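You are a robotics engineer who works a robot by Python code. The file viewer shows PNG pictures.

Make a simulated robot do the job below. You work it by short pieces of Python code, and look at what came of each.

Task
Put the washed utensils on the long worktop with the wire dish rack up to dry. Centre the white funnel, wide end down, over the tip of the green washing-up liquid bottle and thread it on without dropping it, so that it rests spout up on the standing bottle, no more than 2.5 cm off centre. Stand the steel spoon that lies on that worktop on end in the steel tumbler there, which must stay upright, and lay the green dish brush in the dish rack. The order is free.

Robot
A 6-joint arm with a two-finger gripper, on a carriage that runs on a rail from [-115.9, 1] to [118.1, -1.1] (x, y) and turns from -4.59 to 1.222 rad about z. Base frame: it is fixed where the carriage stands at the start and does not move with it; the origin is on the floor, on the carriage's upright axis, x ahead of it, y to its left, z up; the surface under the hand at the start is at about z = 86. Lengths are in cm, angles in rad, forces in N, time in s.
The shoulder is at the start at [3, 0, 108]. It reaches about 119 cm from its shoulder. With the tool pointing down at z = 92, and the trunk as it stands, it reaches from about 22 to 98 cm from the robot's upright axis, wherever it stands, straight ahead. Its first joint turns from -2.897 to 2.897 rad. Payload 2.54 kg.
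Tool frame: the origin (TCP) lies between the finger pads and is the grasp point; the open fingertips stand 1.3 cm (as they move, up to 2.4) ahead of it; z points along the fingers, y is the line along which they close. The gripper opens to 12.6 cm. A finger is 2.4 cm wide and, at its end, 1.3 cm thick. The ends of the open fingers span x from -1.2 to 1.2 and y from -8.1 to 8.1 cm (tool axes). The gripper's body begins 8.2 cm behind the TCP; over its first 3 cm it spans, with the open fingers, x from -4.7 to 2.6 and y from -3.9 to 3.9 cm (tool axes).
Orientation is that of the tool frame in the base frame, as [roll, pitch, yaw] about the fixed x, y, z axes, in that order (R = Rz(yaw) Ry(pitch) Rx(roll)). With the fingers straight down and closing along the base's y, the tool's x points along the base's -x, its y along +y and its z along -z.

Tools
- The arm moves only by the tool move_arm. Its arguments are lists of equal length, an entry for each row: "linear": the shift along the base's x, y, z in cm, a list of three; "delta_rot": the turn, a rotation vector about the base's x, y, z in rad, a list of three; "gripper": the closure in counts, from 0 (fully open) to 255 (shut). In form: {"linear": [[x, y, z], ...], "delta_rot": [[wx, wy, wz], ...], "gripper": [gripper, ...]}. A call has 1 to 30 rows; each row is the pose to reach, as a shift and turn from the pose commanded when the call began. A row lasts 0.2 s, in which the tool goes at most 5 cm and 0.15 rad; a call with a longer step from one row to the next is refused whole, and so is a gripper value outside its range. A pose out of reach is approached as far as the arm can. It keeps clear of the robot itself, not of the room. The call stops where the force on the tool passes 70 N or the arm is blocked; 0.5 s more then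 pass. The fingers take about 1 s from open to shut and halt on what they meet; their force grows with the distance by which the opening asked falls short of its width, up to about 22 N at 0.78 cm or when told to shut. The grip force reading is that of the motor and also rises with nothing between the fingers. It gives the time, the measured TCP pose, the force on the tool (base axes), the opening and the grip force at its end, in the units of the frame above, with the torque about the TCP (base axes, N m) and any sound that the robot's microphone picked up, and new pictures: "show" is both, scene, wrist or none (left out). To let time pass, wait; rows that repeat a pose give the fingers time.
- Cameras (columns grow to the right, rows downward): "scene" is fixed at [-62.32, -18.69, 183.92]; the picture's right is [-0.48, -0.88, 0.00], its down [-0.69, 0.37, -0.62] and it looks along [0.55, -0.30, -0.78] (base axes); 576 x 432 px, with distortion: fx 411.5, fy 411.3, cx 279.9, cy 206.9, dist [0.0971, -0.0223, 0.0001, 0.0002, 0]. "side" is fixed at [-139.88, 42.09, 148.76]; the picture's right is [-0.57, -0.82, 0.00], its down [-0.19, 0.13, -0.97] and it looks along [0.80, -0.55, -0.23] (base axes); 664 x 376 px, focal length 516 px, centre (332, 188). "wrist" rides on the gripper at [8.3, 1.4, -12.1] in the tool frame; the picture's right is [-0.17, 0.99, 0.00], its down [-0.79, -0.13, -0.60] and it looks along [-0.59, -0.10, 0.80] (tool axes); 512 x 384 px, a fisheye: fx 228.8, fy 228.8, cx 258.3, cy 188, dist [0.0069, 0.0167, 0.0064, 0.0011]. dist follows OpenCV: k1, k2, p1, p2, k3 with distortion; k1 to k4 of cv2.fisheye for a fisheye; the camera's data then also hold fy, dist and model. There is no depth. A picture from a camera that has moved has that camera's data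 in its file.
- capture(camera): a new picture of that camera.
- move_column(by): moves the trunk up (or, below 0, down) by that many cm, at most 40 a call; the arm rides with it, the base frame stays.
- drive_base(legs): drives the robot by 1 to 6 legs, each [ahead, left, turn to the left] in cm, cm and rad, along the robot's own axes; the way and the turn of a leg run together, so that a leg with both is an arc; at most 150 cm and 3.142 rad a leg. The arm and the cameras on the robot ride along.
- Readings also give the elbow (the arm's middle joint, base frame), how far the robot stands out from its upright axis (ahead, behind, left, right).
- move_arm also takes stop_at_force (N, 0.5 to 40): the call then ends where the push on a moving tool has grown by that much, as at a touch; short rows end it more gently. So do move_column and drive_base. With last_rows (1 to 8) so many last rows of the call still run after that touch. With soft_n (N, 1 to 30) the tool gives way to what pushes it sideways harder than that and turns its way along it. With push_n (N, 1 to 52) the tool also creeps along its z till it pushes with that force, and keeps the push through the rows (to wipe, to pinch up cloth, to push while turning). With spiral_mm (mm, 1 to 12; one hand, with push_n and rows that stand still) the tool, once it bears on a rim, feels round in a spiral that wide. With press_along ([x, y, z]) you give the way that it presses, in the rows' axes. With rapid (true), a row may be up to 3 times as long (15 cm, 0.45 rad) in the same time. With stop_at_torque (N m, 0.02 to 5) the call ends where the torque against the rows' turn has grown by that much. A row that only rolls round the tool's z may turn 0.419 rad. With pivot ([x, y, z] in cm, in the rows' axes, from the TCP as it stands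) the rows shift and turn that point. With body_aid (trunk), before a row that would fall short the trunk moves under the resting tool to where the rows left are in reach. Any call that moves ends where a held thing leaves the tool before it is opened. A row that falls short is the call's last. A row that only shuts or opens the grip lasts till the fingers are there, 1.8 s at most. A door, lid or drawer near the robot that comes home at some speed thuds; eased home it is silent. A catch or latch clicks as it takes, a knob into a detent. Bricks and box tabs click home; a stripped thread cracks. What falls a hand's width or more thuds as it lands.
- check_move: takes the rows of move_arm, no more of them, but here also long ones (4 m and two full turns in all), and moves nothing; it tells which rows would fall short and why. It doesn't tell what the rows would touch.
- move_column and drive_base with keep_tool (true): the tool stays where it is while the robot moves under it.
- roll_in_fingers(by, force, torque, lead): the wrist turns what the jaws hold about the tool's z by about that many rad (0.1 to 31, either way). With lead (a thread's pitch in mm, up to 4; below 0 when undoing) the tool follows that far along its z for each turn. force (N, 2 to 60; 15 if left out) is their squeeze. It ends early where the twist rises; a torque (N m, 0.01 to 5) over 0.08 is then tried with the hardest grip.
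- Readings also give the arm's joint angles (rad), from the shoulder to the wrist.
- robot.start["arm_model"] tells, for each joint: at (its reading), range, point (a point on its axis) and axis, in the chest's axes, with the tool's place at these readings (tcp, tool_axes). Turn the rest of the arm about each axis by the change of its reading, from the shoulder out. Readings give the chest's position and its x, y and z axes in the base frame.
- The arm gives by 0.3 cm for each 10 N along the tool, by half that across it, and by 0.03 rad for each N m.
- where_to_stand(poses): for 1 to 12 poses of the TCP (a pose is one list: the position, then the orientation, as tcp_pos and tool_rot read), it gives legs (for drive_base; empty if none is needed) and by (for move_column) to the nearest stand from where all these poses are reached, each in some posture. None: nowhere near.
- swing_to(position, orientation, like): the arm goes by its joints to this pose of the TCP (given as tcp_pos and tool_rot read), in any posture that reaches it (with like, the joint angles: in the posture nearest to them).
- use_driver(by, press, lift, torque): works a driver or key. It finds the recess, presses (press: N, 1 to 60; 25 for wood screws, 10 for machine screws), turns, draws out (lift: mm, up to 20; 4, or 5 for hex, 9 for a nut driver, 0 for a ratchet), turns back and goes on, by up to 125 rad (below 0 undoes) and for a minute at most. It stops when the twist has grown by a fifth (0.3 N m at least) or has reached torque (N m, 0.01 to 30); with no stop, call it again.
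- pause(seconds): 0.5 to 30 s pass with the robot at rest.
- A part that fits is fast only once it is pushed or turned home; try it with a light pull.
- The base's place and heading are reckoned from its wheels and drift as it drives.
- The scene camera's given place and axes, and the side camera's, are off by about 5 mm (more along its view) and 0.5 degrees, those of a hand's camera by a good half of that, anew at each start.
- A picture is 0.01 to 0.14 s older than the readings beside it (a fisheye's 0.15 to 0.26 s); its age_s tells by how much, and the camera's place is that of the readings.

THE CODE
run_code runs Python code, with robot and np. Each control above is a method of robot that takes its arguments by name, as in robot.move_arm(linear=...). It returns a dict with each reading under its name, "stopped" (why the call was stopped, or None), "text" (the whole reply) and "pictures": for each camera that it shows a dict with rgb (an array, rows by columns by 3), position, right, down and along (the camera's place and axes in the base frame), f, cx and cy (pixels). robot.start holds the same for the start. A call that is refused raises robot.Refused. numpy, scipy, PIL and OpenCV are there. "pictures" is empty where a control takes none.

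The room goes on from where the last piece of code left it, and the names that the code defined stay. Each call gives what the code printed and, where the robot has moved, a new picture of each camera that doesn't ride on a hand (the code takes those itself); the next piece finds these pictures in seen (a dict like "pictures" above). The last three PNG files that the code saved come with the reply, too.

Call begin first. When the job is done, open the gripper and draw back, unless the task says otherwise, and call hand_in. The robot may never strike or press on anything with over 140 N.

Request:
begin()

```text
The code runs in /workdir/runs/start0.
t: 0.0
tcp_pos: [-2.44, -53.93, 133.69]
tool_rot: [-3.141, 0.001, -3.141]
force: [-0.3, -0.6, -0.1]
ft_torque: [0.01, 0.05, 0.02]
gripper_width: 12.48
grasp_force: 0.0
joint angles: [1.67, 0.073, 0.0, 1.456, 0.0, 1.571, -1.67]
elbow: [2.69, -3.49, 152.74]
trunk travel left (down, up): [-30.0, 19.0]
robot x, y, heading: [0.33, -0.02, 0.003]
stands out: [141.2, 139.0, 26.8, 62.1]
chest position: [0.04, -0.05, 107.94]
chest axes: [[1.0, 0.0, 0.0], [0.0, 1.0, 0.0], [0.0, 0.0, 1.0]]
at 0 s; pictures: scene, side
```

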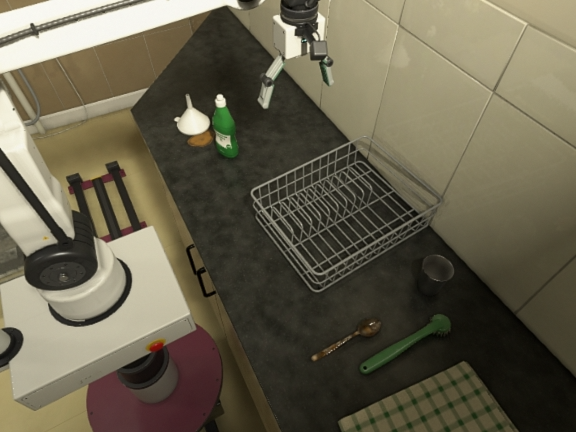

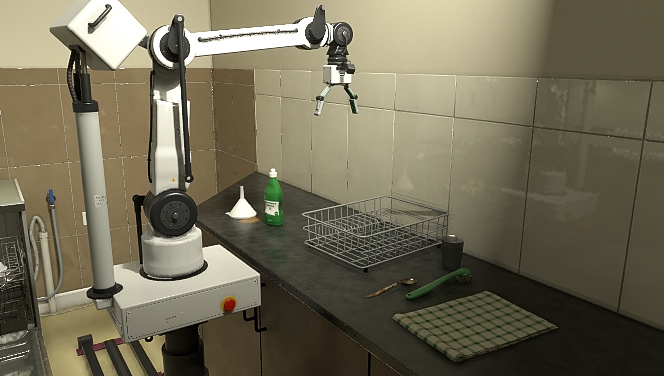

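```python
import numpy as np, cv2
from PIL import Image
for k,v in robot.start.items():
    if k!='pictures': print(k, v)
for k,p in robot.start['pictures'].items():
    print(k,{a:(b if a!='rgb' else b.shape) for a,b in p.items()})
r=robot.capture(camera='wrist')
print(r.keys())
p=r['pictures']['wrist']
print({a:(b if a!='rgb' else b.shape) for a,b in p.items()})
def save(name,img,s=2,box=None):
    if box is not None:
        x0,y0,x1,y1=box; img=img[y0:y1,x0:x1]
    img=cv2.resize(np.ascontiguousarray(img),None,fx=s,fy=s,interpolation=cv2.INTER_CUBIC)
    Image.fromarray(img).save(name)
save('w.png',p['rgb'],2)
save('s.png',robot.start['pictures']['scene']['rgb'],2)
save('d.png',robot.start['pictures']['side']['rgb'],2)
```

```text
stopped None
text t: 0.0
tcp_pos: [-2.44, -53.93, 133.69]
tool_rot: [-3.141, 0.001, -3.141]
force: [-0.3, -0.6, -0.1]
ft_torque: [0.01, 0.05, 0.02]
gripper_width: 12.48
grasp_force: 0.0
joint angles: [1.67, 0.073, 0.0, 1.456, 0.0, 1.571, -1.67]
elbow: [2.69, -3.49, 152.74]
trunk travel left (down, up): [-30.0, 19.0]
robot x, y, heading: [0.33, -0.02, 0.003]
stands out: [141.2, 139.0, 26.8, 62.1]
chest position: [0.04, -0.05, 107.94]
chest axes: [[1.0, 0.0, 0.0], [0.0, 1.0, 0.0], [0.0, 0.0, 1.0]]
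t 0.0
tcp_pos [-2.44, -53.93, 133.69]
tool_rot [-3.141, 0.001, -3.141]
force [-0.3, -0.6, -0.1]
ft_torque [0.01, 0.05, 0.02]
gripper_width 12.48
grasp_force 0.0
joint angles [1.67, 0.073, 0.0, 1.456, 0.0, 1.571, -1.67]
elbow [2.69, -3.49, 152.74]
trunk travel left (down, up) [-30.0, 19.0]
robot x, y, heading [0.33, -0.02, 0.003]
stands out [141.2, 139.0, 26.8, 62.1]
chest position [0.04, -0.05, 107.94]
chest axes [[1.0, 0.0, 0.0], [0.0, 1.0, 0.0], [0.0, 0.0, 1.0]]
arm_model {'at': [1.66958, 0.07348, 0.0, 1.45526, 0.0, 1.5708, -1.66958], 'range': [[-2.86234, 2.86234], [-0.90757, 1.46608], [0.0, 0.0], [0.48869, 2.9147], [-2.86234, 2.86234], [-2.00713, 2.00713], [-3.00197, 3.00197]], 'point': [[3.0, 0.0, -17.8], [3.0, 0.0, 0.0], [2.9, -0.98, 13.38], [2.68, -3.27, 44.6], [-1.37, -44.07, 49.36], [-2.36, -54.02, 49.36], [-2.36, -54.02, 42.86]], 'axis': [[0.0, 0.0, -1.0], [0.0, 0.0, 0.0], [0.0, 0.0, 0.0], [0.0, 0.0, 0.0], [-0.0987, -0.9951, 0.0], [0.9951, -0.0987, -0.0001], [-0.0001, 0.0, -1.0]], 'slides': [False, False, False, False, False, False, False], 'tcp': [-2.36, -54.02, 25.79], 'tool_axes': [[-1.0, 0.0, 0.0001], [0.0, 1.0, 0.0], [-0.0001, 0.0, -1.0]]}
scene {'position': array([-62.32, -18.69, 183.92]), 'right': array([-0.4779, -0.8784,  0.    ]), 'down': array([-0.6861,  0.3732, -0.6245]), 'along': array([ 0.5486, -0.2984, -0.781 ]), 'f': 411.5, 'cx': 279.9, 'cy': 206.9, 'fy': 411.3, 'dist': array([ 0.0971, -0.0223,  0.0001,  0.0002,  0.    ]), 'model': 'radial', 'age_s': 0.091, 'rgb': (432, 576, 3)}
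wrist {'position': array([-10.63, -52.64, 145.87]), 'right': array([ 1.643e-01,  9.864e-01, -3.000e-04]), 'down': array([ 0.7911, -0.1315,  0.5973]), 'along': array([ 0.5892, -0.0984, -0.802 ]), 'f': 228.8, 'cx': 258.3, 'cy': 188.0, 'fy': 228.8, 'dist': array([0.0069, 0.0167, 0.0064, 0.0011]), 'model': 'fisheye', 'age_s': 0.189, 'rgb': (384, 512, 3)}
side {'position': array([-139.88,   42.09,  148.76]), 'right': array([-0.5694, -0.822 ,  0.    ]), 'down': array([-0.1921,  0.133 , -0.9723]), 'along': array([ 0.7993, -0.5537, -0.2336]), 'f': 516.5, 'cx': 332.0, 'cy': 188.0, 'age_s': 0.121, 'rgb': (376, 664, 3)}
dict_keys(['stopped', 'text', 'taken', 'pictures'])
{'position': array([-10.63, -52.64, 145.87]), 'right': array([ 1.643e-01,  9.864e-01, -3.000e-04]), 'down': array([ 0.7911, -0.1315,  0.5973]), 'along': array([ 0.5892, -0.0984, -0.802 ]), 'f': 228.8, 'cx': 258.3, 'cy': 188.0, 'fy': 228.8, 'dist': array([0.0069, 0.0167, 0.0064, 0.0011]), 'model': 'fisheye', 'age_s': 0.189, 'rgb': (384, 512, 3)}
at 0 s; pictures: w.png, s.png, d.png
```

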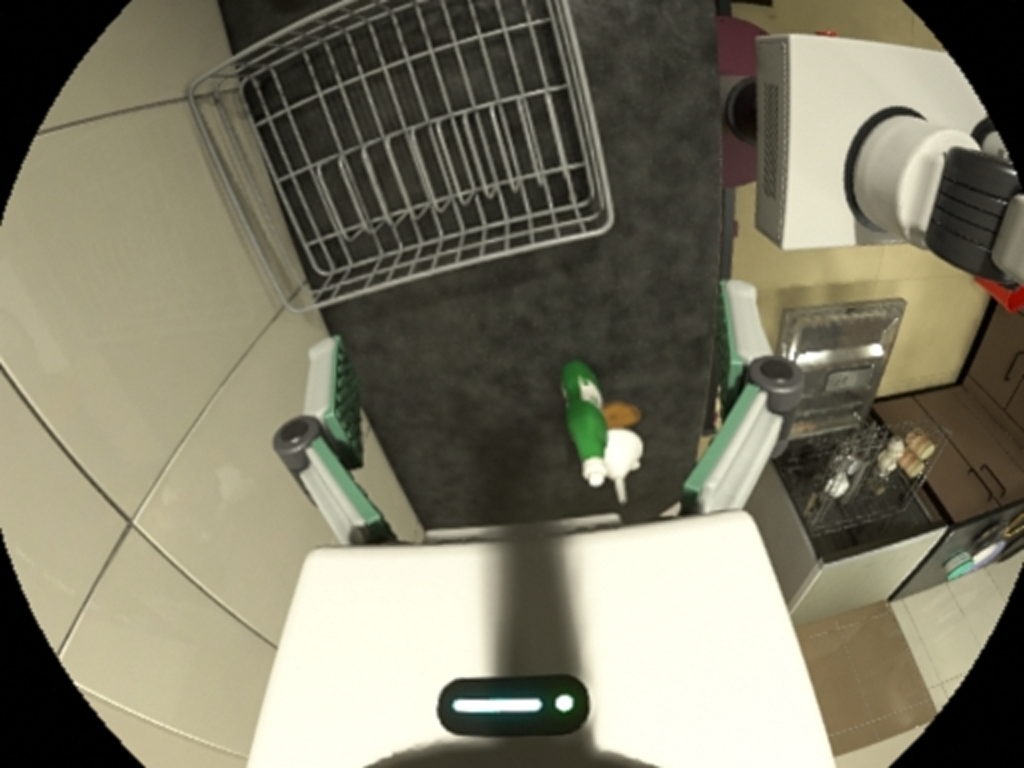

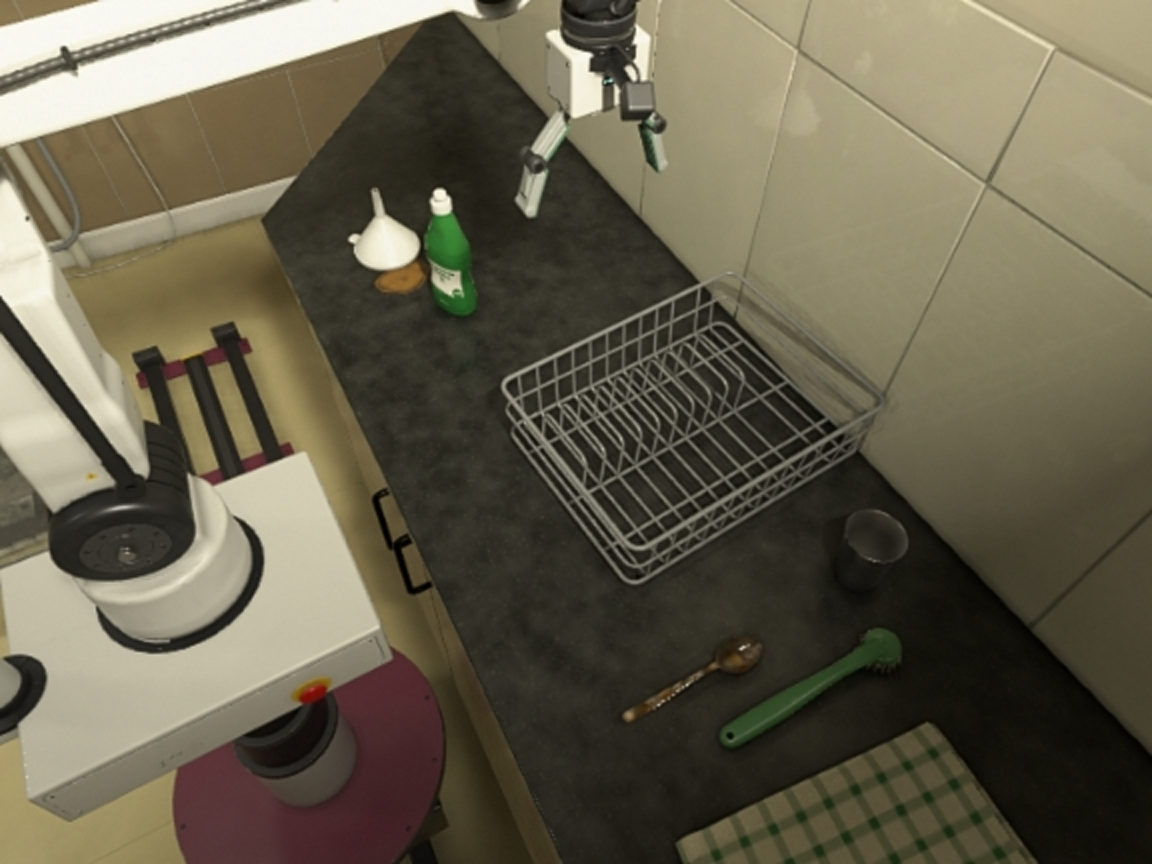

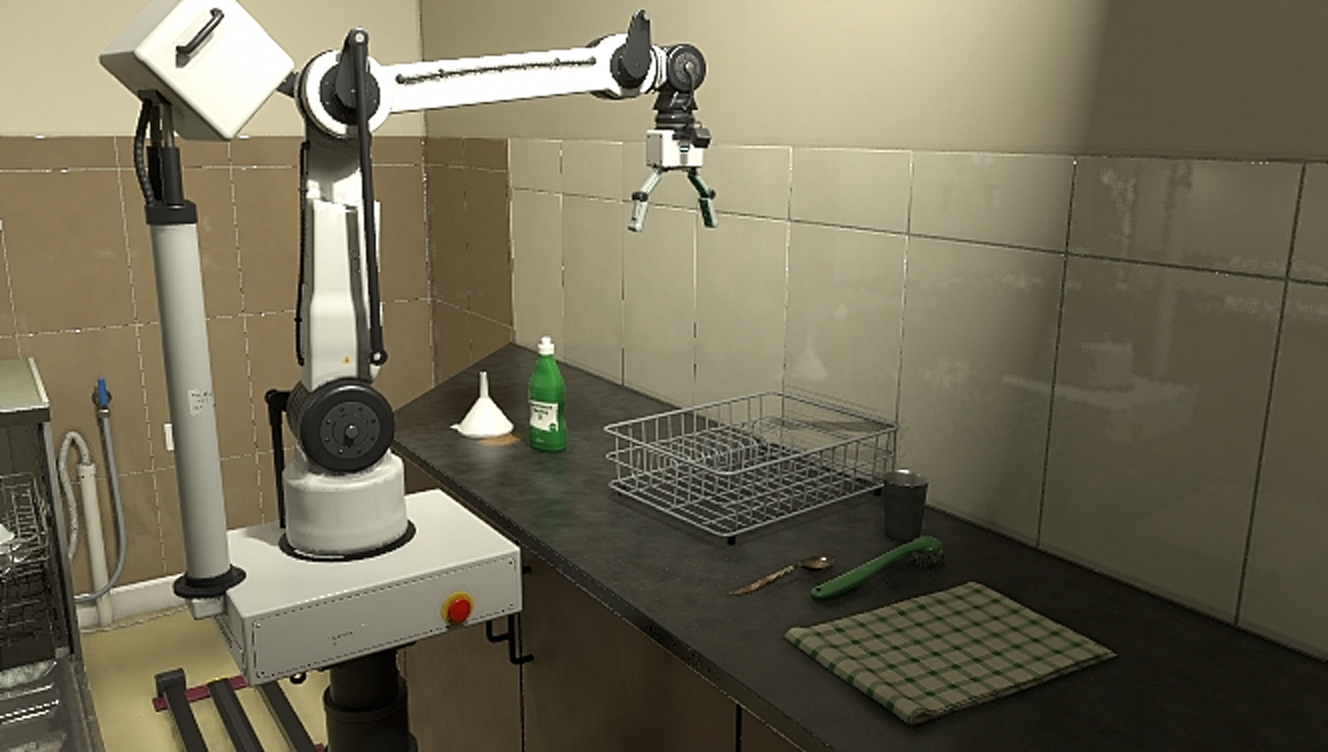

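```python
from scipy.spatial.transform import Rotation as Rot
np.set_printoptions(precision=2,suppress=True,linewidth=160)
def Kof(p): return np.array([[p['f'],0,p['cx']],[0,p.get('fy',p['f']),p['cy']],[0,0,1.]])
def ray(p,u,v):
    pt=np.array([[[u,v]]],float); K=Kof(p)
    m=p.get('model')
    if m=='fisheye':
        xd=(u-p['cx'])/p['f']; yd=(v-p['cy'])/p['fy']; td=np.hypot(xd,yd); th=td; k=p['dist']
        for i in range(30):
            th=td/(1+k[0]*th**2+k[1]*th**4+k[2]*th**6+k[3]*th**8)
        s=np.sin(th)/max(td,1e-9); c=np.array([xd*s,yd*s,np.cos(th)])
    elif m=='radial':
        x,y=cv2.undistortPoints(pt,K,np.array(p['dist']))[0,0]; c=np.array([x,y,1])
    else:
        c=np.array([(u-p['cx'])/p['f'],(v-p['cy'])/p['f'],1])
    d=c[0]*p['right']+c[1]*p['down']+c[2]*p['along']
    return np.array(p['position'],float), d/np.linalg.norm(d)
def proj(p,X):
    X=np.atleast_2d(np.array(X,float))-p['position']
    c=np.stack([X@p['right'],X@p['down'],X@p['along']],1)
    m=p.get('model')
    if m=='fisheye':
        r=np.hypot(c[:,0],c[:,1]); th=np.arctan2(r,c[:,2]); k=p['dist']
        td=th*(1+k[0]*th**2+k[1]*th**4+k[2]*th**6+k[3]*th**8)
        x=c[:,0]/np.maximum(r,1e-9)*td; y=c[:,1]/np.maximum(r,1e-9)*td
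    else:
        x=c[:,0]/c[:,2]; y=c[:,1]/c[:,2]
        if m=='radial':
            k=p['dist']; r2=x*x+y*y; f=1+k[0]*r2+k[1]*r2**2+k[4]*r2**3
            x,y=x*f+2*k[2]*x*y+k[3]*(r2+2*x*x), y*f+k[2]*(r2+2*y*y)+2*k[3]*x*y
    return np.stack([x*p['f']+p['cx'],y*p.get('fy',p['f'])+p['cy']],1)
def onz(p,u,v,z):
    o,d=ray(p,u,v); return o+d*(z-o[2])/d[2]
def tri(*obs):
    A=np.zeros((3,3));b=np.zeros(3);R=[ray(*o) for o in obs]
    for o,d in R:
        M=np.eye(3)-np.outer(d,d);A+=M;b+=M@o
    X=np.linalg.solve(A,b)
    return X,np.array([np.linalg.norm(np.cross(X-o,d)) for o,d in R])
S0=robot.start['pictures']['scene'];D0=robot.start['pictures']['side'];W0=p
def h(u,v,s=2): return ((u+.5)/s-.5,(v+.5)/s-.5)
pts={'funnel tip':((375,190),(483,373),(622,500)),
'bottle tip':((440,191),(546,339),(596,483)),
'spoon handle end':((625,717),(731,594),None),
'spoon bowl tip':((762,648),(834,562),None),
'brush end':((723,739),(812,595),None),
'brush head':((884,640),(930,543),None),
'tumbler top':((875,535),(906,477),None),
'rack corner near':((640,549),(738,475),None),
'rack corner left':((503,382),(605,428),(608,228)),
'rack corner far':((733,273),(778,393),(290,310)),
'rack corner right':((884,402),(897,425),(190,88)),
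'towel c':((930,724),(975,583),None),
'towel c2':((678,843),(786,634),None),
}
for k,(a,b,c) in pts.items():
    obs=[(S0,*h(*a)),(D0,*h(*b))]
    print(k,tri(*obs))
    if c: print('   3',tri(*obs,(W0,*h(*c))))
```

```text
funnel tip (array([ 54.59, -46.74,  98.86]), array([0.29, 0.29]))
   3 (array([ 52.08, -45.7 ,  99.78]), array([0.96, 0.4 , 0.65]))
bottle tip (array([ 36.43, -51.97, 108.59]), array([0.14, 0.14]))
   3 (array([ 34.18, -50.72, 109.55]), array([0.88, 0.41, 0.6 ]))
spoon handle end (array([-36.68, -40.92,  86.04]), array([0.26, 0.26]))
spoon bowl tip (array([-37.55, -59.78,  86.45]), array([0.4, 0.4]))
brush end (array([-44.07, -49.29,  86.53]), array([0.32, 0.32]))
brush head (array([-44.19, -72.45,  88.7 ]), array([0.1, 0.1]))
tumbler top (array([-34.9 , -76.93,  95.54]), array([0.13, 0.13]))
rack corner near (array([-24.73, -50.42,  98.17]), array([0.55, 0.55]))
rack corner left (array([  6.52, -47.03,  98.5 ]), array([0.15, 0.15]))
   3 (array([  5.63, -46.22,  99.25]), array([0.63, 0.37, 0.63]))
rack corner far (array([  9.6 , -88.33,  98.04]), array([0.28, 0.28]))
   3 (array([  9.02, -86.95,  98.26]), array([0.77, 0.94, 1.51]))
rack corner right (array([-20.93, -89.77,  98.59]), array([0.19, 0.19]))
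   3 (array([-21.08, -88.89,  98.48]), array([0.9 , 0.4 , 1.28]))
towel c (array([-53.59, -71.4 ,  86.12]), array([0.14, 0.14]))
towel c2 (array([-50.32, -39.02,  86.39]), array([0.26, 0.26]))
at 0 s; pictures: none, as the robot has not moved
```

```python
ST={'r':robot.start,'g':0}
def Rof(r): return Rot.from_euler('xyz',r['tool_rot']).as_matrix()
ST['P']=np.array(robot.start['tcp_pos'],float); ST['R']=Rof(robot.start)
def brief(r):
    print({k:r.get(k) for k in ['t','tcp_pos','tool_rot','force','ft_torque','gripper_width','grasp_force','joint angles','stopped']})
    for l in r['text'].split('\n'):
        if any(w in l.lower() for w in ['sound','short','heard','mean','thud','click','stop']): print('  >',l)
def rows_to(P,R,step=3.0,rstep=0.1,P0=None,R0=None,ease=True):
    P0=ST['P'] if P0 is None else P0; R0=ST['R'] if R0 is None else R0
    d=np.array(P,float)-P0; w=Rot.from_matrix(R@R0.T).as_rotvec()
    n=int(max(1,np.ceil(np.linalg.norm(d)/step),np.ceil(np.linalg.norm(w)/rstep)))
    return d,w,n
def sync(r):
    ST['P']=np.array(r['tcp_pos'],float); ST['R']=Rof(r)
def go(P=None,R=None,g=None,step=3.0,rstep=0.1,hold=0,quiet=False,**kw):
    P=ST['P'].copy() if P is None else np.array(P,float); R=ST['R'].copy() if R is None else R
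    if g is not None: ST['g']=g
    d,w,n=rows_to(P,R,step,rstep)
    nc=int(np.ceil(n/(30-hold))); m=int(np.ceil(n/nc))
    for c in range(nc):
        dd=d/nc; ww=w/nc
        fr=[(i+1)/m for i in range(m)]+([1.0]*hold if c==nc-1 else [])
        r=robot.move_arm(linear=[(dd*f).tolist() for f in fr],delta_rot=[(ww*f).tolist() for f in fr],gripper=[ST['g']]*len(fr),**kw)
        ST['r']=r
        ST['P']=ST['P']+dd; ST['R']=Rot.from_rotvec(ww).as_matrix()@ST['R']
        err=np.linalg.norm(np.array(r['tcp_pos'])-ST['P'])
        if r['stopped'] or err>1.0:
            print('!! stopped/err',r['stopped'],err); print(r['text']); sync(r); break
    if not quiet: brief(r)
    return r
def chk(P,R):
    d,w,n=rows_to(P,R)
    n=min(n,30)
    r=robot.check_move(linear=[(d*(i+1)/n).tolist() for i in range(n)],delta_rot=[(w*(i+1)/n).tolist() for i in range(n)],gripper=[ST['g']]*n)
    print(r['text'])
def cap(c='wrist'): return robot.capture(camera=c)['pictures'][c]
Rdown=np.array([[-1.,0,0],[0,1,0],[0,0,-1]])
def Rz(a): return Rot.from_euler('z',a).as_matrix()
def Rx(a): return Rot.from_euler('x',a).as_matrix()
def Ry(a): return Rot.from_euler('y',a).as_matrix()
chk([28,-50,125],Ry(0.2)@Rdown)
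go([28,-50,125],Ry(0.2)@Rdown,hold=2)
W1=cap(); save('w1.png',W1['rgb'],2)
```

```text
every row is in reach
{'t': 3.0, 'tcp_pos': [27.98, -50.04, 125.1], 'tool_rot': [-3.14, -0.204, 3.139], 'force': [0.1, 0.0, 0.6], 'ft_torque': [0.02, 0.03, 0.02], 'gripper_width': 12.48, 'grasp_force': 0.1, 'joint angles': [1.033, 0.161, 0.0, 1.667, -0.176, 1.676, -1.04], 'stopped': None}
  > mean force: [0.28, 0.53, -0.33]
at 3 s; pictures: scene, side, w1.png
```

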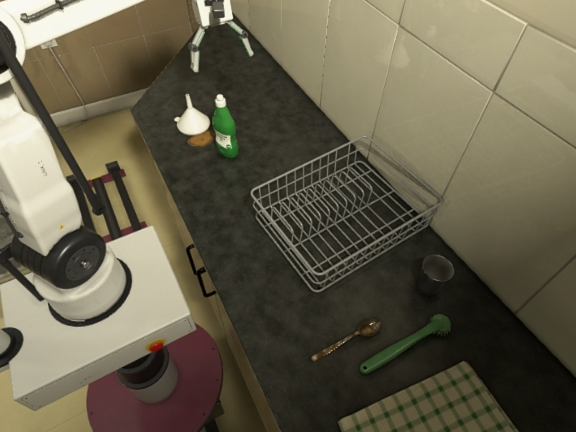

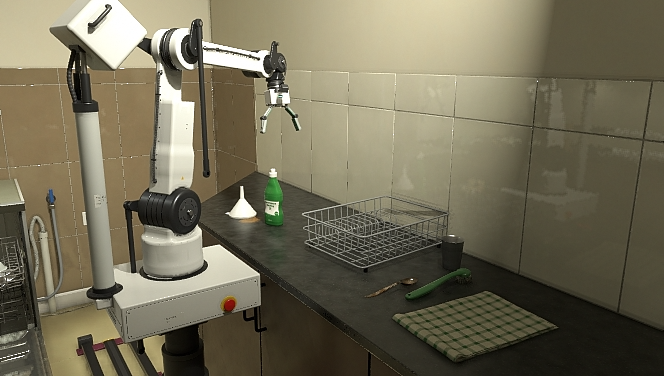

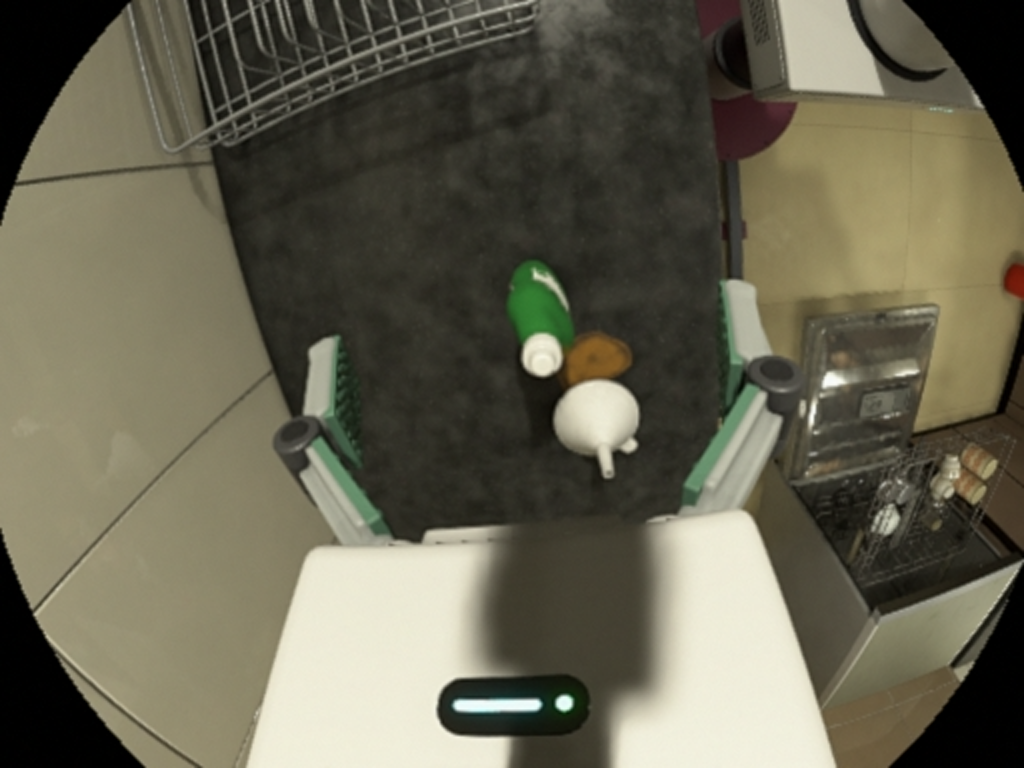

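```python
go([44,-38,120],Rdown,hold=3); W2=cap()
go([44,-62,120],Rdown,hold=3); W3=cap()
go([56,-48,118],Ry(0.1)@Rdown,hold=3); W4=cap()
for n,W in (('w2',W2),('w3',W3),('w4',W4)): save(n+'.png',W['rgb'],2)
```

```text
{'t': 5.2, 'tcp_pos': [44.11, -38.13, 120.07], 'tool_rot': [3.141, -0.005, 3.137], 'force': [0.7, 1.2, -0.3], 'ft_torque': [0.01, 0.01, -0.02], 'gripper_width': 12.48, 'grasp_force': 0.1, 'joint angles': [0.745, 0.129, 0.0, 1.782, -0.003, 1.576, -0.742], 'stopped': None}
  > mean force: [0.33, 0.7, -0.12]
{'t': 7.6, 'tcp_pos': [44.08, -62.19, 120.07], 'tool_rot': [3.139, -0.005, 3.137], 'force': [0.0, 0.0, -0.4], 'ft_torque': [0.01, 0.02, 0.0], 'gripper_width': 12.48, 'grasp_force': 0.0, 'joint angles': [0.984, 0.552, 0.0, 1.63, -0.003, 1.576, -0.981], 'stopped': None}
  > mean force: [0.15, -0.73, -0.12]
{'t': 9.6, 'tcp_pos': [56.03, -48.13, 117.96], 'tool_rot': [-3.138, -0.097, 3.139], 'force': [0.0, 0.8, -0.3], 'ft_torque': [0.0, 0.0, -0.01], 'gripper_width': 12.48, 'grasp_force': 0.1, 'joint angles': [0.714, 0.522, 0.0, 1.698, -0.066, 1.642, -0.714], 'stopped': None}
  > mean force: [0.47, 0.49, 0.15]
at 10 s; pictures: scene, side, w2.png, w3.png, w4.png
```

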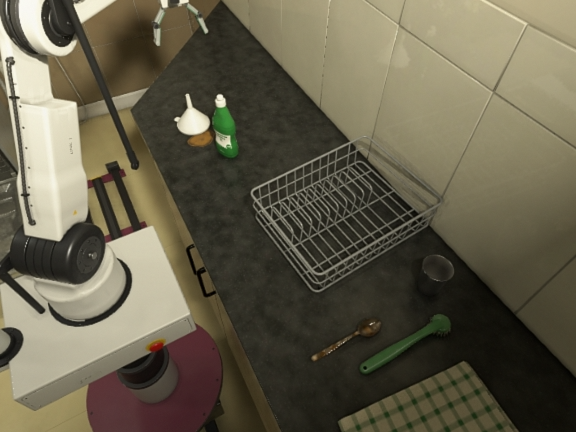

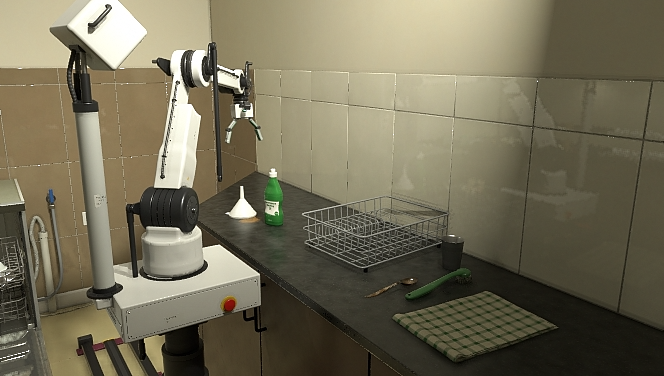

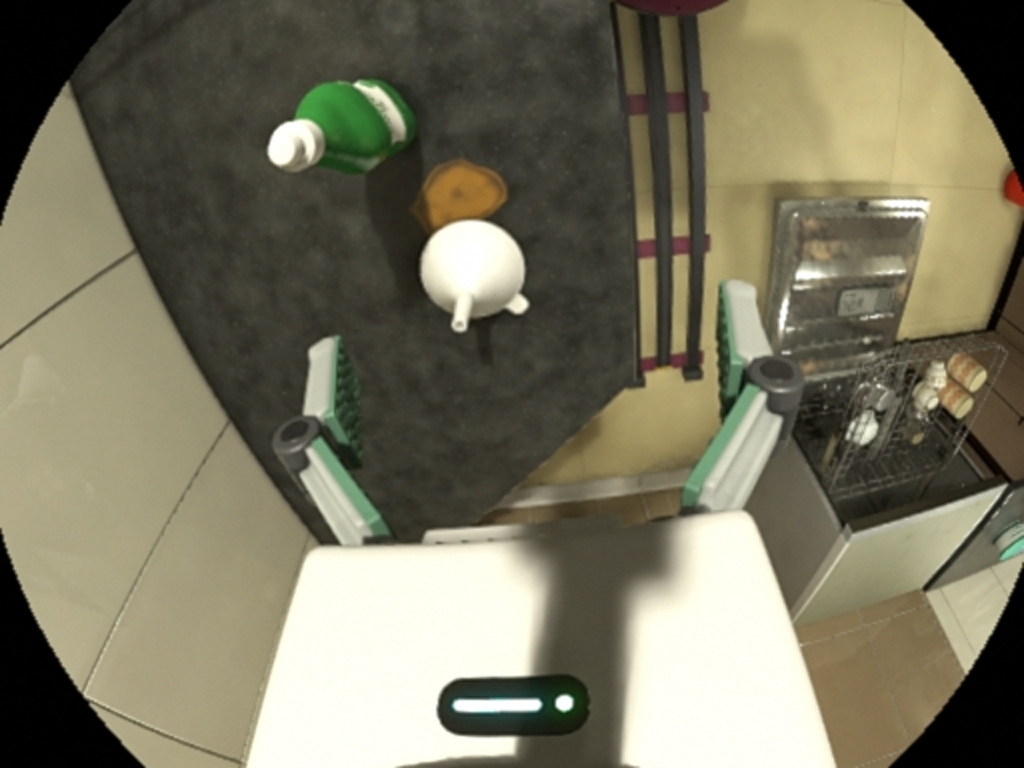

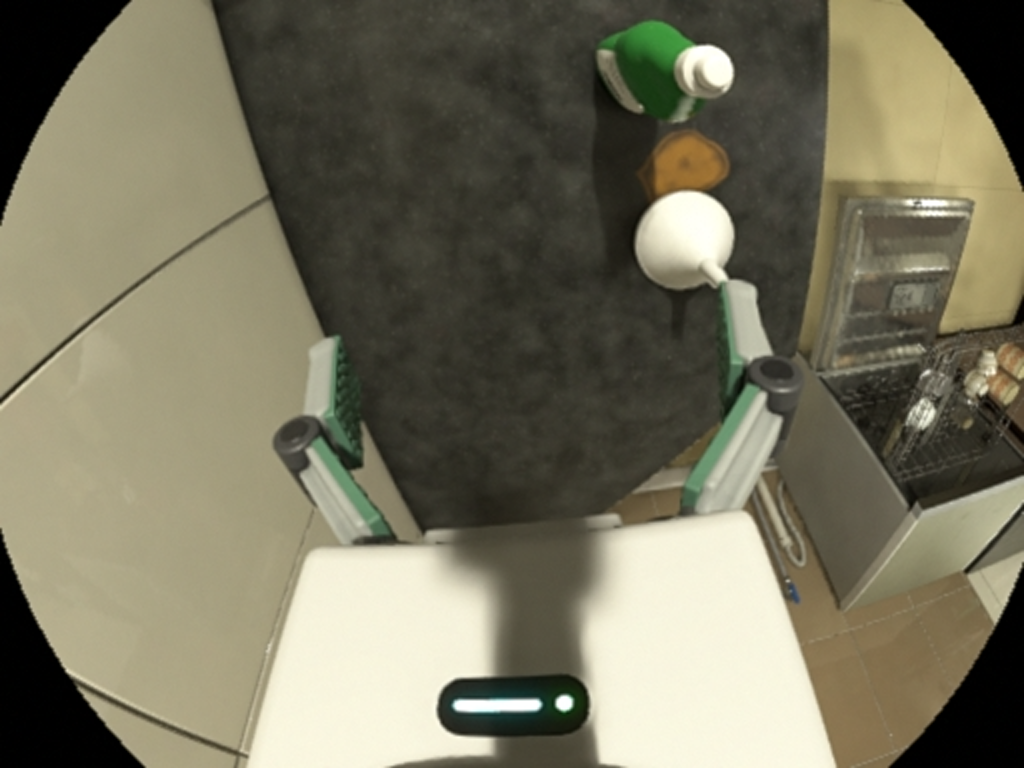

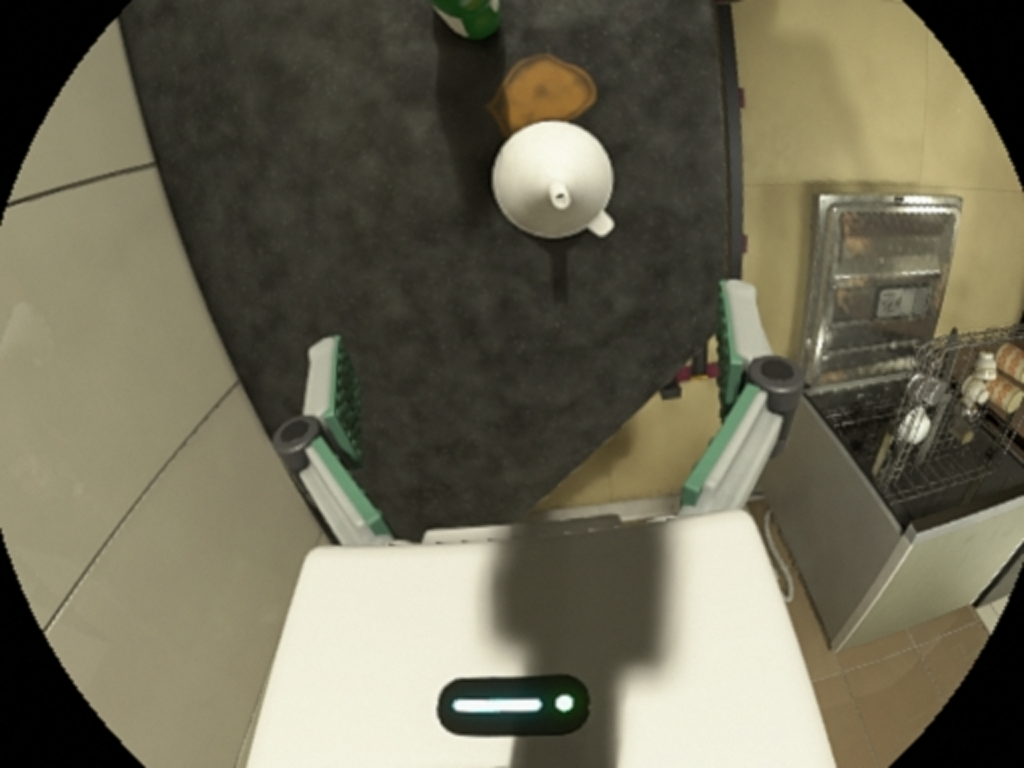

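```python
print('funnel tip',tri((W1,*h(609,473)),(W2,*h(459,325)),(W4,*h(561,199)),(W0,*h(622,499))))
print('bottle tip',tri((W1,*h(542,361)),(W2,*h(284,151)),(W3,*h(715,72)),(W0,*h(596,480))))
def rim(W,seed,z=86.2,thr=130):
    g=cv2.cvtColor(W['rgb'],cv2.COLOR_RGB2HSV)
    m=((W['rgb'].min(2)>thr)).astype(np.uint8)
    n,lab=cv2.connectedComponents(m); mm=(lab==lab[int(seed[1]),int(seed[0])]).astype(np.uint8)
    c=max(cv2.findContours(mm,cv2.RETR_EXTERNAL,cv2.CHAIN_APPROX_NONE)[0],key=len)[:,0]
    X=np.array([onz(W,u,v,z) for u,v in c])[:,:2]
    keep=np.ones(len(X),bool)
    for i in range(8):
        A=np.c_[2*X[keep],np.ones(keep.sum())]; s=np.linalg.lstsq(A,(X[keep]**2).sum(1),rcond=None)[0]
        rr=np.sqrt(s[2]+s[0]**2+s[1]**2); e=np.abs(np.linalg.norm(X-s[:2],axis=1)-rr); keep=e<np.percentile(e,75)
    return s[:2],rr
for z in (86,86.5,87):
  for W,sd in ((W1,(298,208)),(W2,(236,130)),(W3,(340,118)),(W4,(276,80))): print(z,rim(W,sd,z,110))
save('a.png',D0['rgb'],8,(215,160,300,235))
save('b.png',S0['rgb'],8,(165,85,250,165))
save('c.png',W2['rgb'],6,(120,25,280,175))
```

```text
funnel tip (array([ 54.6 , -44.96,  97.28]), array([0.12, 0.26, 0.07, 0.18]))
bottle tip (array([ 36.07, -50.07, 107.08]), array([0.3 , 0.18, 0.1 , 0.17]))
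86 (array([ 54.37, -44.79]), np.float64(5.757997687195768))
86 (array([ 54.33, -44.86]), np.float64(5.615171667528741))
86 (array([ 60.98, -42.55]), np.float64(10.154796002689377))
86 (array([ 54.37, -44.77]), np.float64(5.6251682212923155))
86.5 (array([ 54.06, -44.83]), np.float64(5.703190932130173))
86.5 (array([ 54.13, -44.77]), np.float64(5.554388254803727))
86.5 (array([ 60.71, -42.74]), np.float64(10.04513297890239))
86.5 (array([ 54.31, -44.79]), np.float64(5.56248526808035))
87 (array([ 53.76, -44.86]), np.float64(5.64838417706458))
87 (array([ 53.93, -44.68]), np.float64(5.4936048420792725))
87 (array([ 60.44, -42.94]), np.float64(9.93546995511501))
87 (array([ 54.25, -44.82]), np.float64(5.499802314867316))
at 10 s; pictures: a.png, b.png, c.png
```

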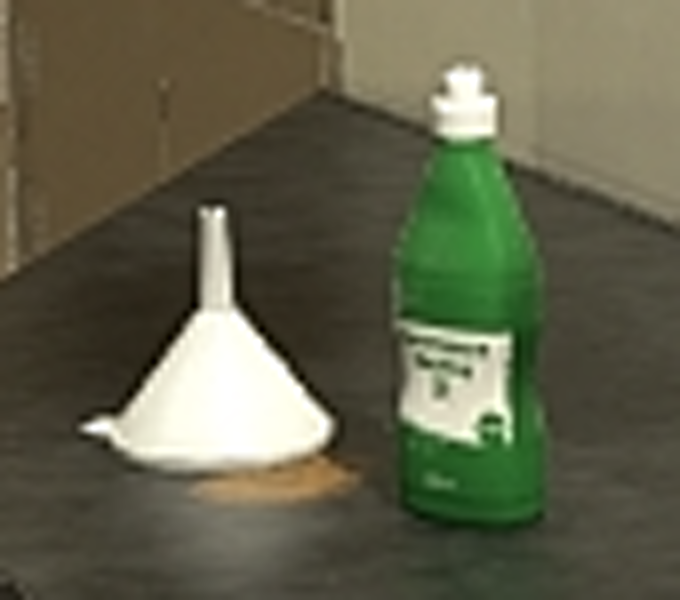

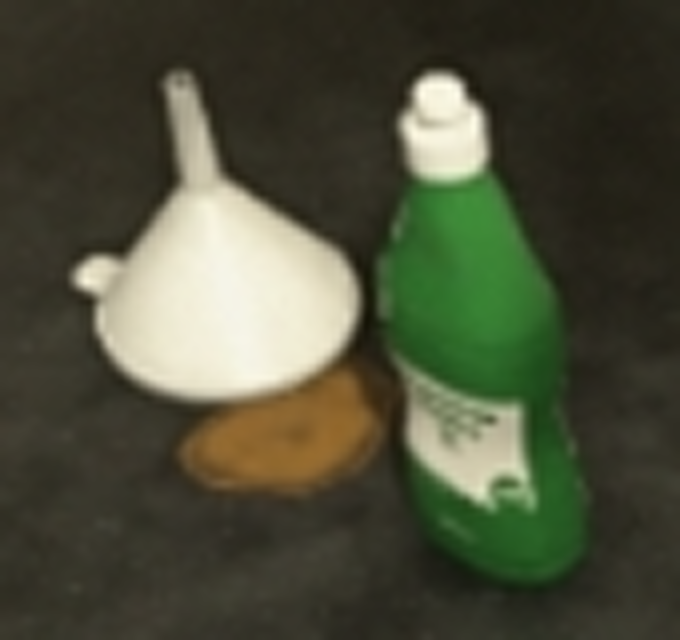

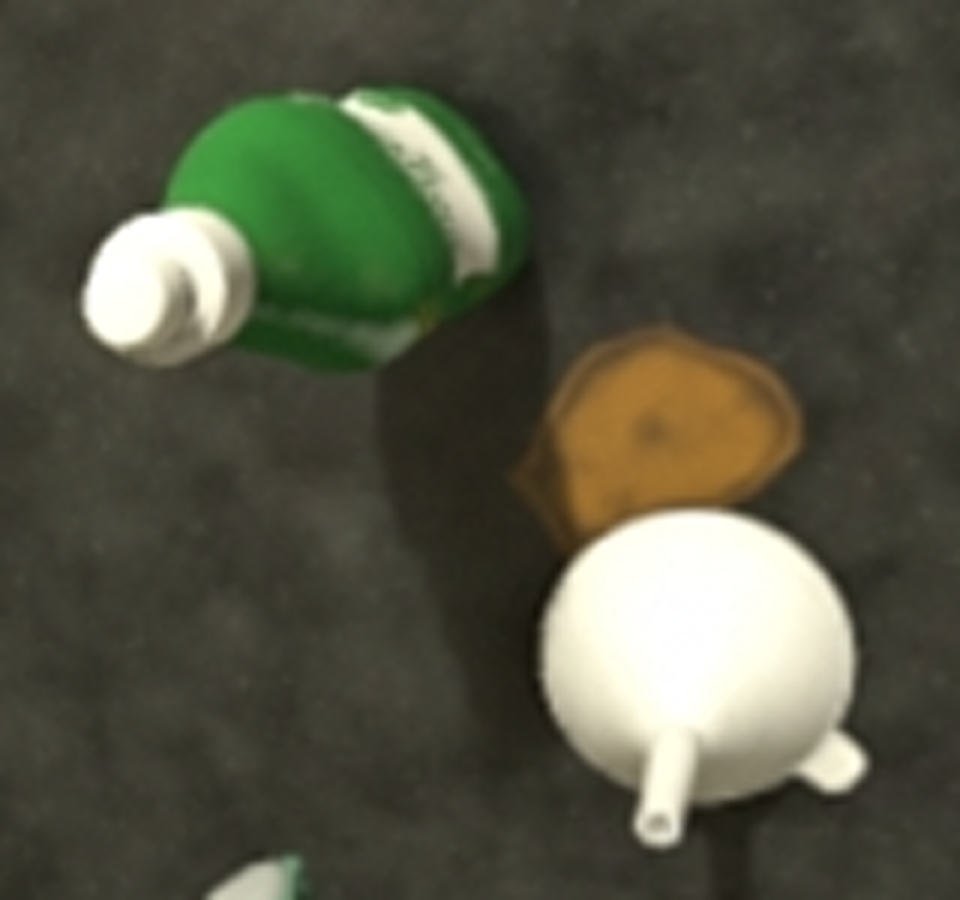

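```python
go([45,-52,119],Rz(np.pi/2)@Rdown,hold=3); W5=cap()
go([45,-44,119],Rz(-np.pi/2)@Rdown,hold=3,rstep=0.14); W6=cap()
go([45,-47,118],Rz(-2.7)@Rdown,hold=3,rstep=0.14) if False else None
for n,W in (('w2',W5),('w3',W6)): save(n+'.png',W['rgb'],2)
```

```text
{'t': 13.5, 'tcp_pos': [45.09, -52.08, 119.04], 'tool_rot': [3.138, 0.0, -1.572], 'force': [1.3, -0.6, 0.1], 'ft_torque': [0.0, 0.04, 0.0], 'gripper_width': 12.48, 'grasp_force': 0.0, 'joint angles': [0.89, 0.374, 0.0, 1.74, -0.003, 1.574, -2.461], 'stopped': None}
  > mean force: [-0.05, -0.35, -0.1]
{'t': 18.8, 'tcp_pos': [45.08, -44.26, 119.23], 'tool_rot': [-3.141, 0.002, 1.571], 'force': [-0.4, 0.3, -0.5], 'ft_torque': [0.0, 0.01, 0.01], 'gripper_width': 12.48, 'grasp_force': 0.2, 'joint angles': [0.808, 0.241, 0.0, 1.784, -0.002, 1.571, 0.763], 'stopped': None}
  > mean force: [-0.03, 0.19, -0.12]
at 19 s; pictures: scene, side, w2.png, w3.png
```

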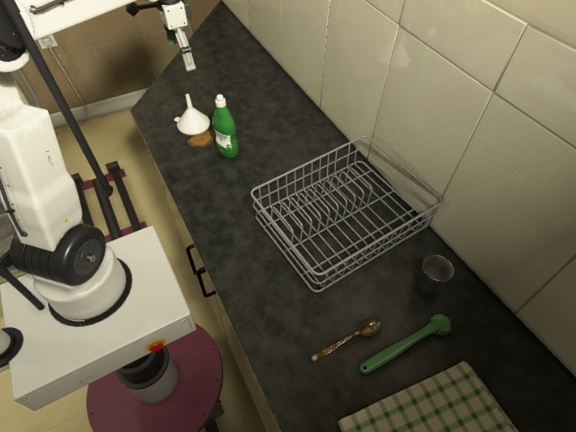

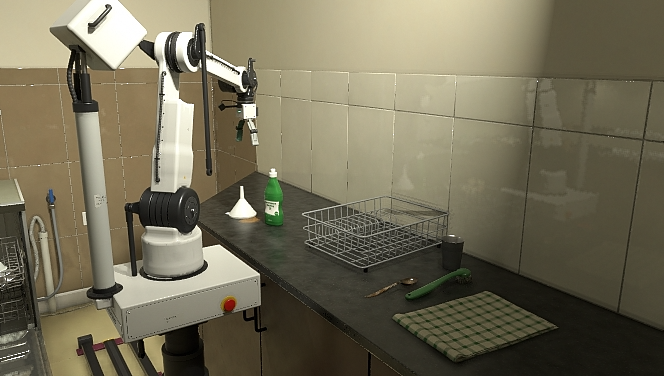

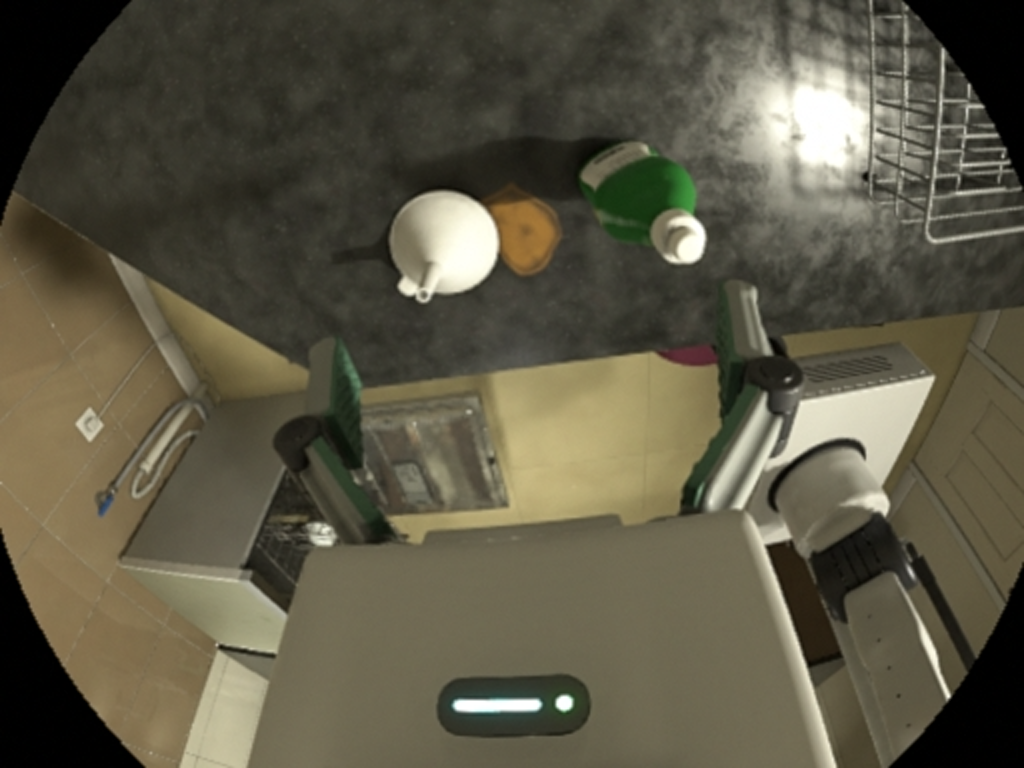

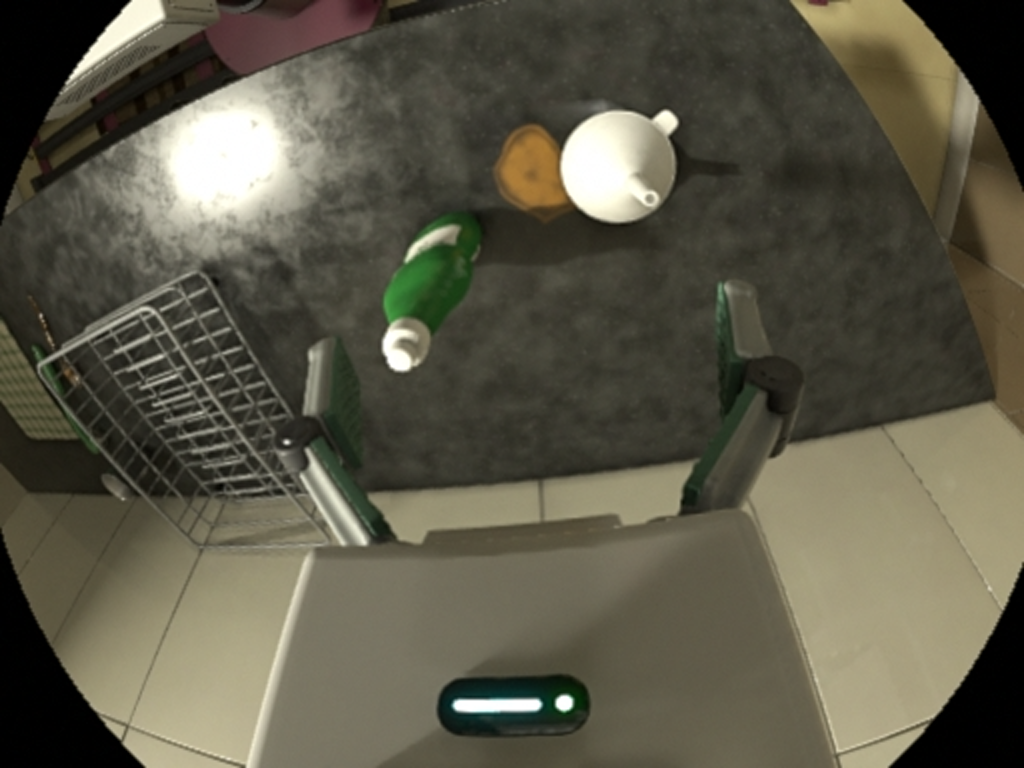

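```python
from scipy.optimize import least_squares
OBS={'ft':[(W1,609,473),(W2,459,325),(W4,561,199),(W5,423.5,295),(W6,651,199)],
'bt':[(W1,542,361),(W2,282,151),(W3,717,72),(W5,689,248),(W6,400,359)],
'st':[(W1,591,358),(W2,459,192),(W3,686,162),(W4,543,92),(W5,524,231),(W6,531,175)]}
def corr(p,c):
    q=dict(p); M=np.stack([p['right'],p['down'],p['along']],1)
    M2=M@Rot.from_rotvec(c[3:6]).as_matrix()
    q['position']=p['position']+M@c[:3]; q['right'],q['down'],q['along']=M2.T
    return q
X0={k:tri(*[(W,*h(u,v)) for W,u,v in o]) for k,o in OBS.items()}
print(X0)
def res(x):
    c=x[:6]; out=[c[:3]/0.3,c[3:]/0.005]
    for i,(k,o) in enumerate(OBS.items()):
        for W,u,v in o: out.append((proj(corr(W,c),x[6+3*i:9+3*i])[0]-h(u,v))/0.7)
    return np.concatenate(out)
s=least_squares(res,np.r_[np.zeros(6),np.concatenate([X0[k][0] for k in OBS])])
CC=s.x[:6]; print(CC[:3],CC[3:]*57.3,s.x[6:].reshape(-1,3),s.fun)
for W,sd in ((W1,(298,208)),(W2,(236,130)),(W4,(276,80)),(W5,(222,115)),(W6,(305,80))): print(rim(corr(W,CC),sd,86.2,130))
```

```text
{'ft': (array([ 54.45, -45.15,  97.72]), array([0.29, 0.17, 0.18, 0.64, 0.72])), 'bt': (array([ 35.93, -50.28, 107.44]), array([0.42, 0.29, 0.17, 0.56, 0.52])), 'st': (array([ 45.77, -44.78,  84.92]), array([0.06, 0.25, 0.19, 0.34, 0.56, 0.7 ]))}
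[-0.38 -0.04 -0.45] [-0.36 -0.22 -0.02] [[ 54.42 -45.49  98.07]
 [ 35.82 -50.56 107.68]
 [ 45.75 -45.13  85.23]] [-1.28 -0.14 -1.51 -1.25 -0.76 -0.06 -0.5   0.08  0.69 -0.5  -0.32  0.94 -0.49  0.71 -1.26  0.37 -0.56  2.05  0.32 -1.63  0.72 -1.04 -0.55 -0.61  0.8   0.09
  1.12 -0.45 -0.23  0.16  0.04  0.49 -1.24  0.37  0.78  0.11  0.17 -0.53]
(array([ 53.95, -45.34]), np.float64(5.3289100797687095))
(array([ 54.34, -45.44]), np.float64(5.60411748927455))
(array([ 53.97, -45.32]), np.float64(5.3973871399972))
(array([ 54.5 , -45.42]), np.float64(5.731271392123786))
(array([ 54.3 , -45.27]), np.float64(5.618974073564647))
at 19 s; pictures: none, as the robot has not moved
```

```python
RF=Rz(-np.pi/2)@Rdown
go([54.35,-45.4,116],RF,g=170,hold=2)
go([54.35,-45.4,103],RF,hold=3,step=2)
W7=cap(); 
def mark(p,Xs,s=2,box=None,name='m.png',cols=None):
    img=p['rgb'];x0=y0=0
    if box is not None:
        x0,y0,x1,y1=box; img=img[y0:y1,x0:x1]
    img=cv2.resize(np.ascontiguousarray(img),None,fx=s,fy=s,interpolation=cv2.INTER_CUBIC)
    if len(Xs):
      for i,(u,v) in enumerate(proj(p,Xs)):
        cv2.drawMarker(img,(int(round((u-x0+.5)*s-.5)),int(round((v-y0+.5)*s-.5))),(255,0,0) if cols is None else cols[i],cv2.MARKER_CROSS,9,1)
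    Image.fromarray(img).save(name)
mark(corr(W7,CC),[[54.35,-45.4,98],ST['P']],4,(140,40,400,290),'a.png',[(255,0,0),(0,0,255)])
D=cap('side'); save('b.png',D['rgb'],6,(200,110,320,235))
```

```text
{'t': 20.1, 'tcp_pos': [54.31, -45.35, 116.21], 'tool_rot': [-3.133, 0.0, 1.572], 'force': [0.2, 0.2, 0.6], 'ft_torque': [0.0, 0.03, -0.03], 'gripper_width': 4.0, 'grasp_force': 0.1, 'joint angles': [0.723, 0.424, 0.0, 1.792, -0.003, 1.576, 0.848], 'stopped': None}
  > mean force: [1.19, -0.13, -0.6]
{'t': 22.2, 'tcp_pos': [54.53, -45.33, 103.11], 'tool_rot': [-3.138, 0.0, 1.572], 'force': [0.4, -0.4, -0.1], 'ft_torque': [0.0, -0.02, 0.0], 'gripper_width': 4.0, 'grasp_force': 0.0, 'joint angles': [0.723, 0.529, 0.0, 2.075, -0.003, 1.574, 0.846], 'stopped': None}
  > mean force: [-0.08, -0.06, -0.83]
at 22 s; pictures: scene, side, a.png, b.png
```

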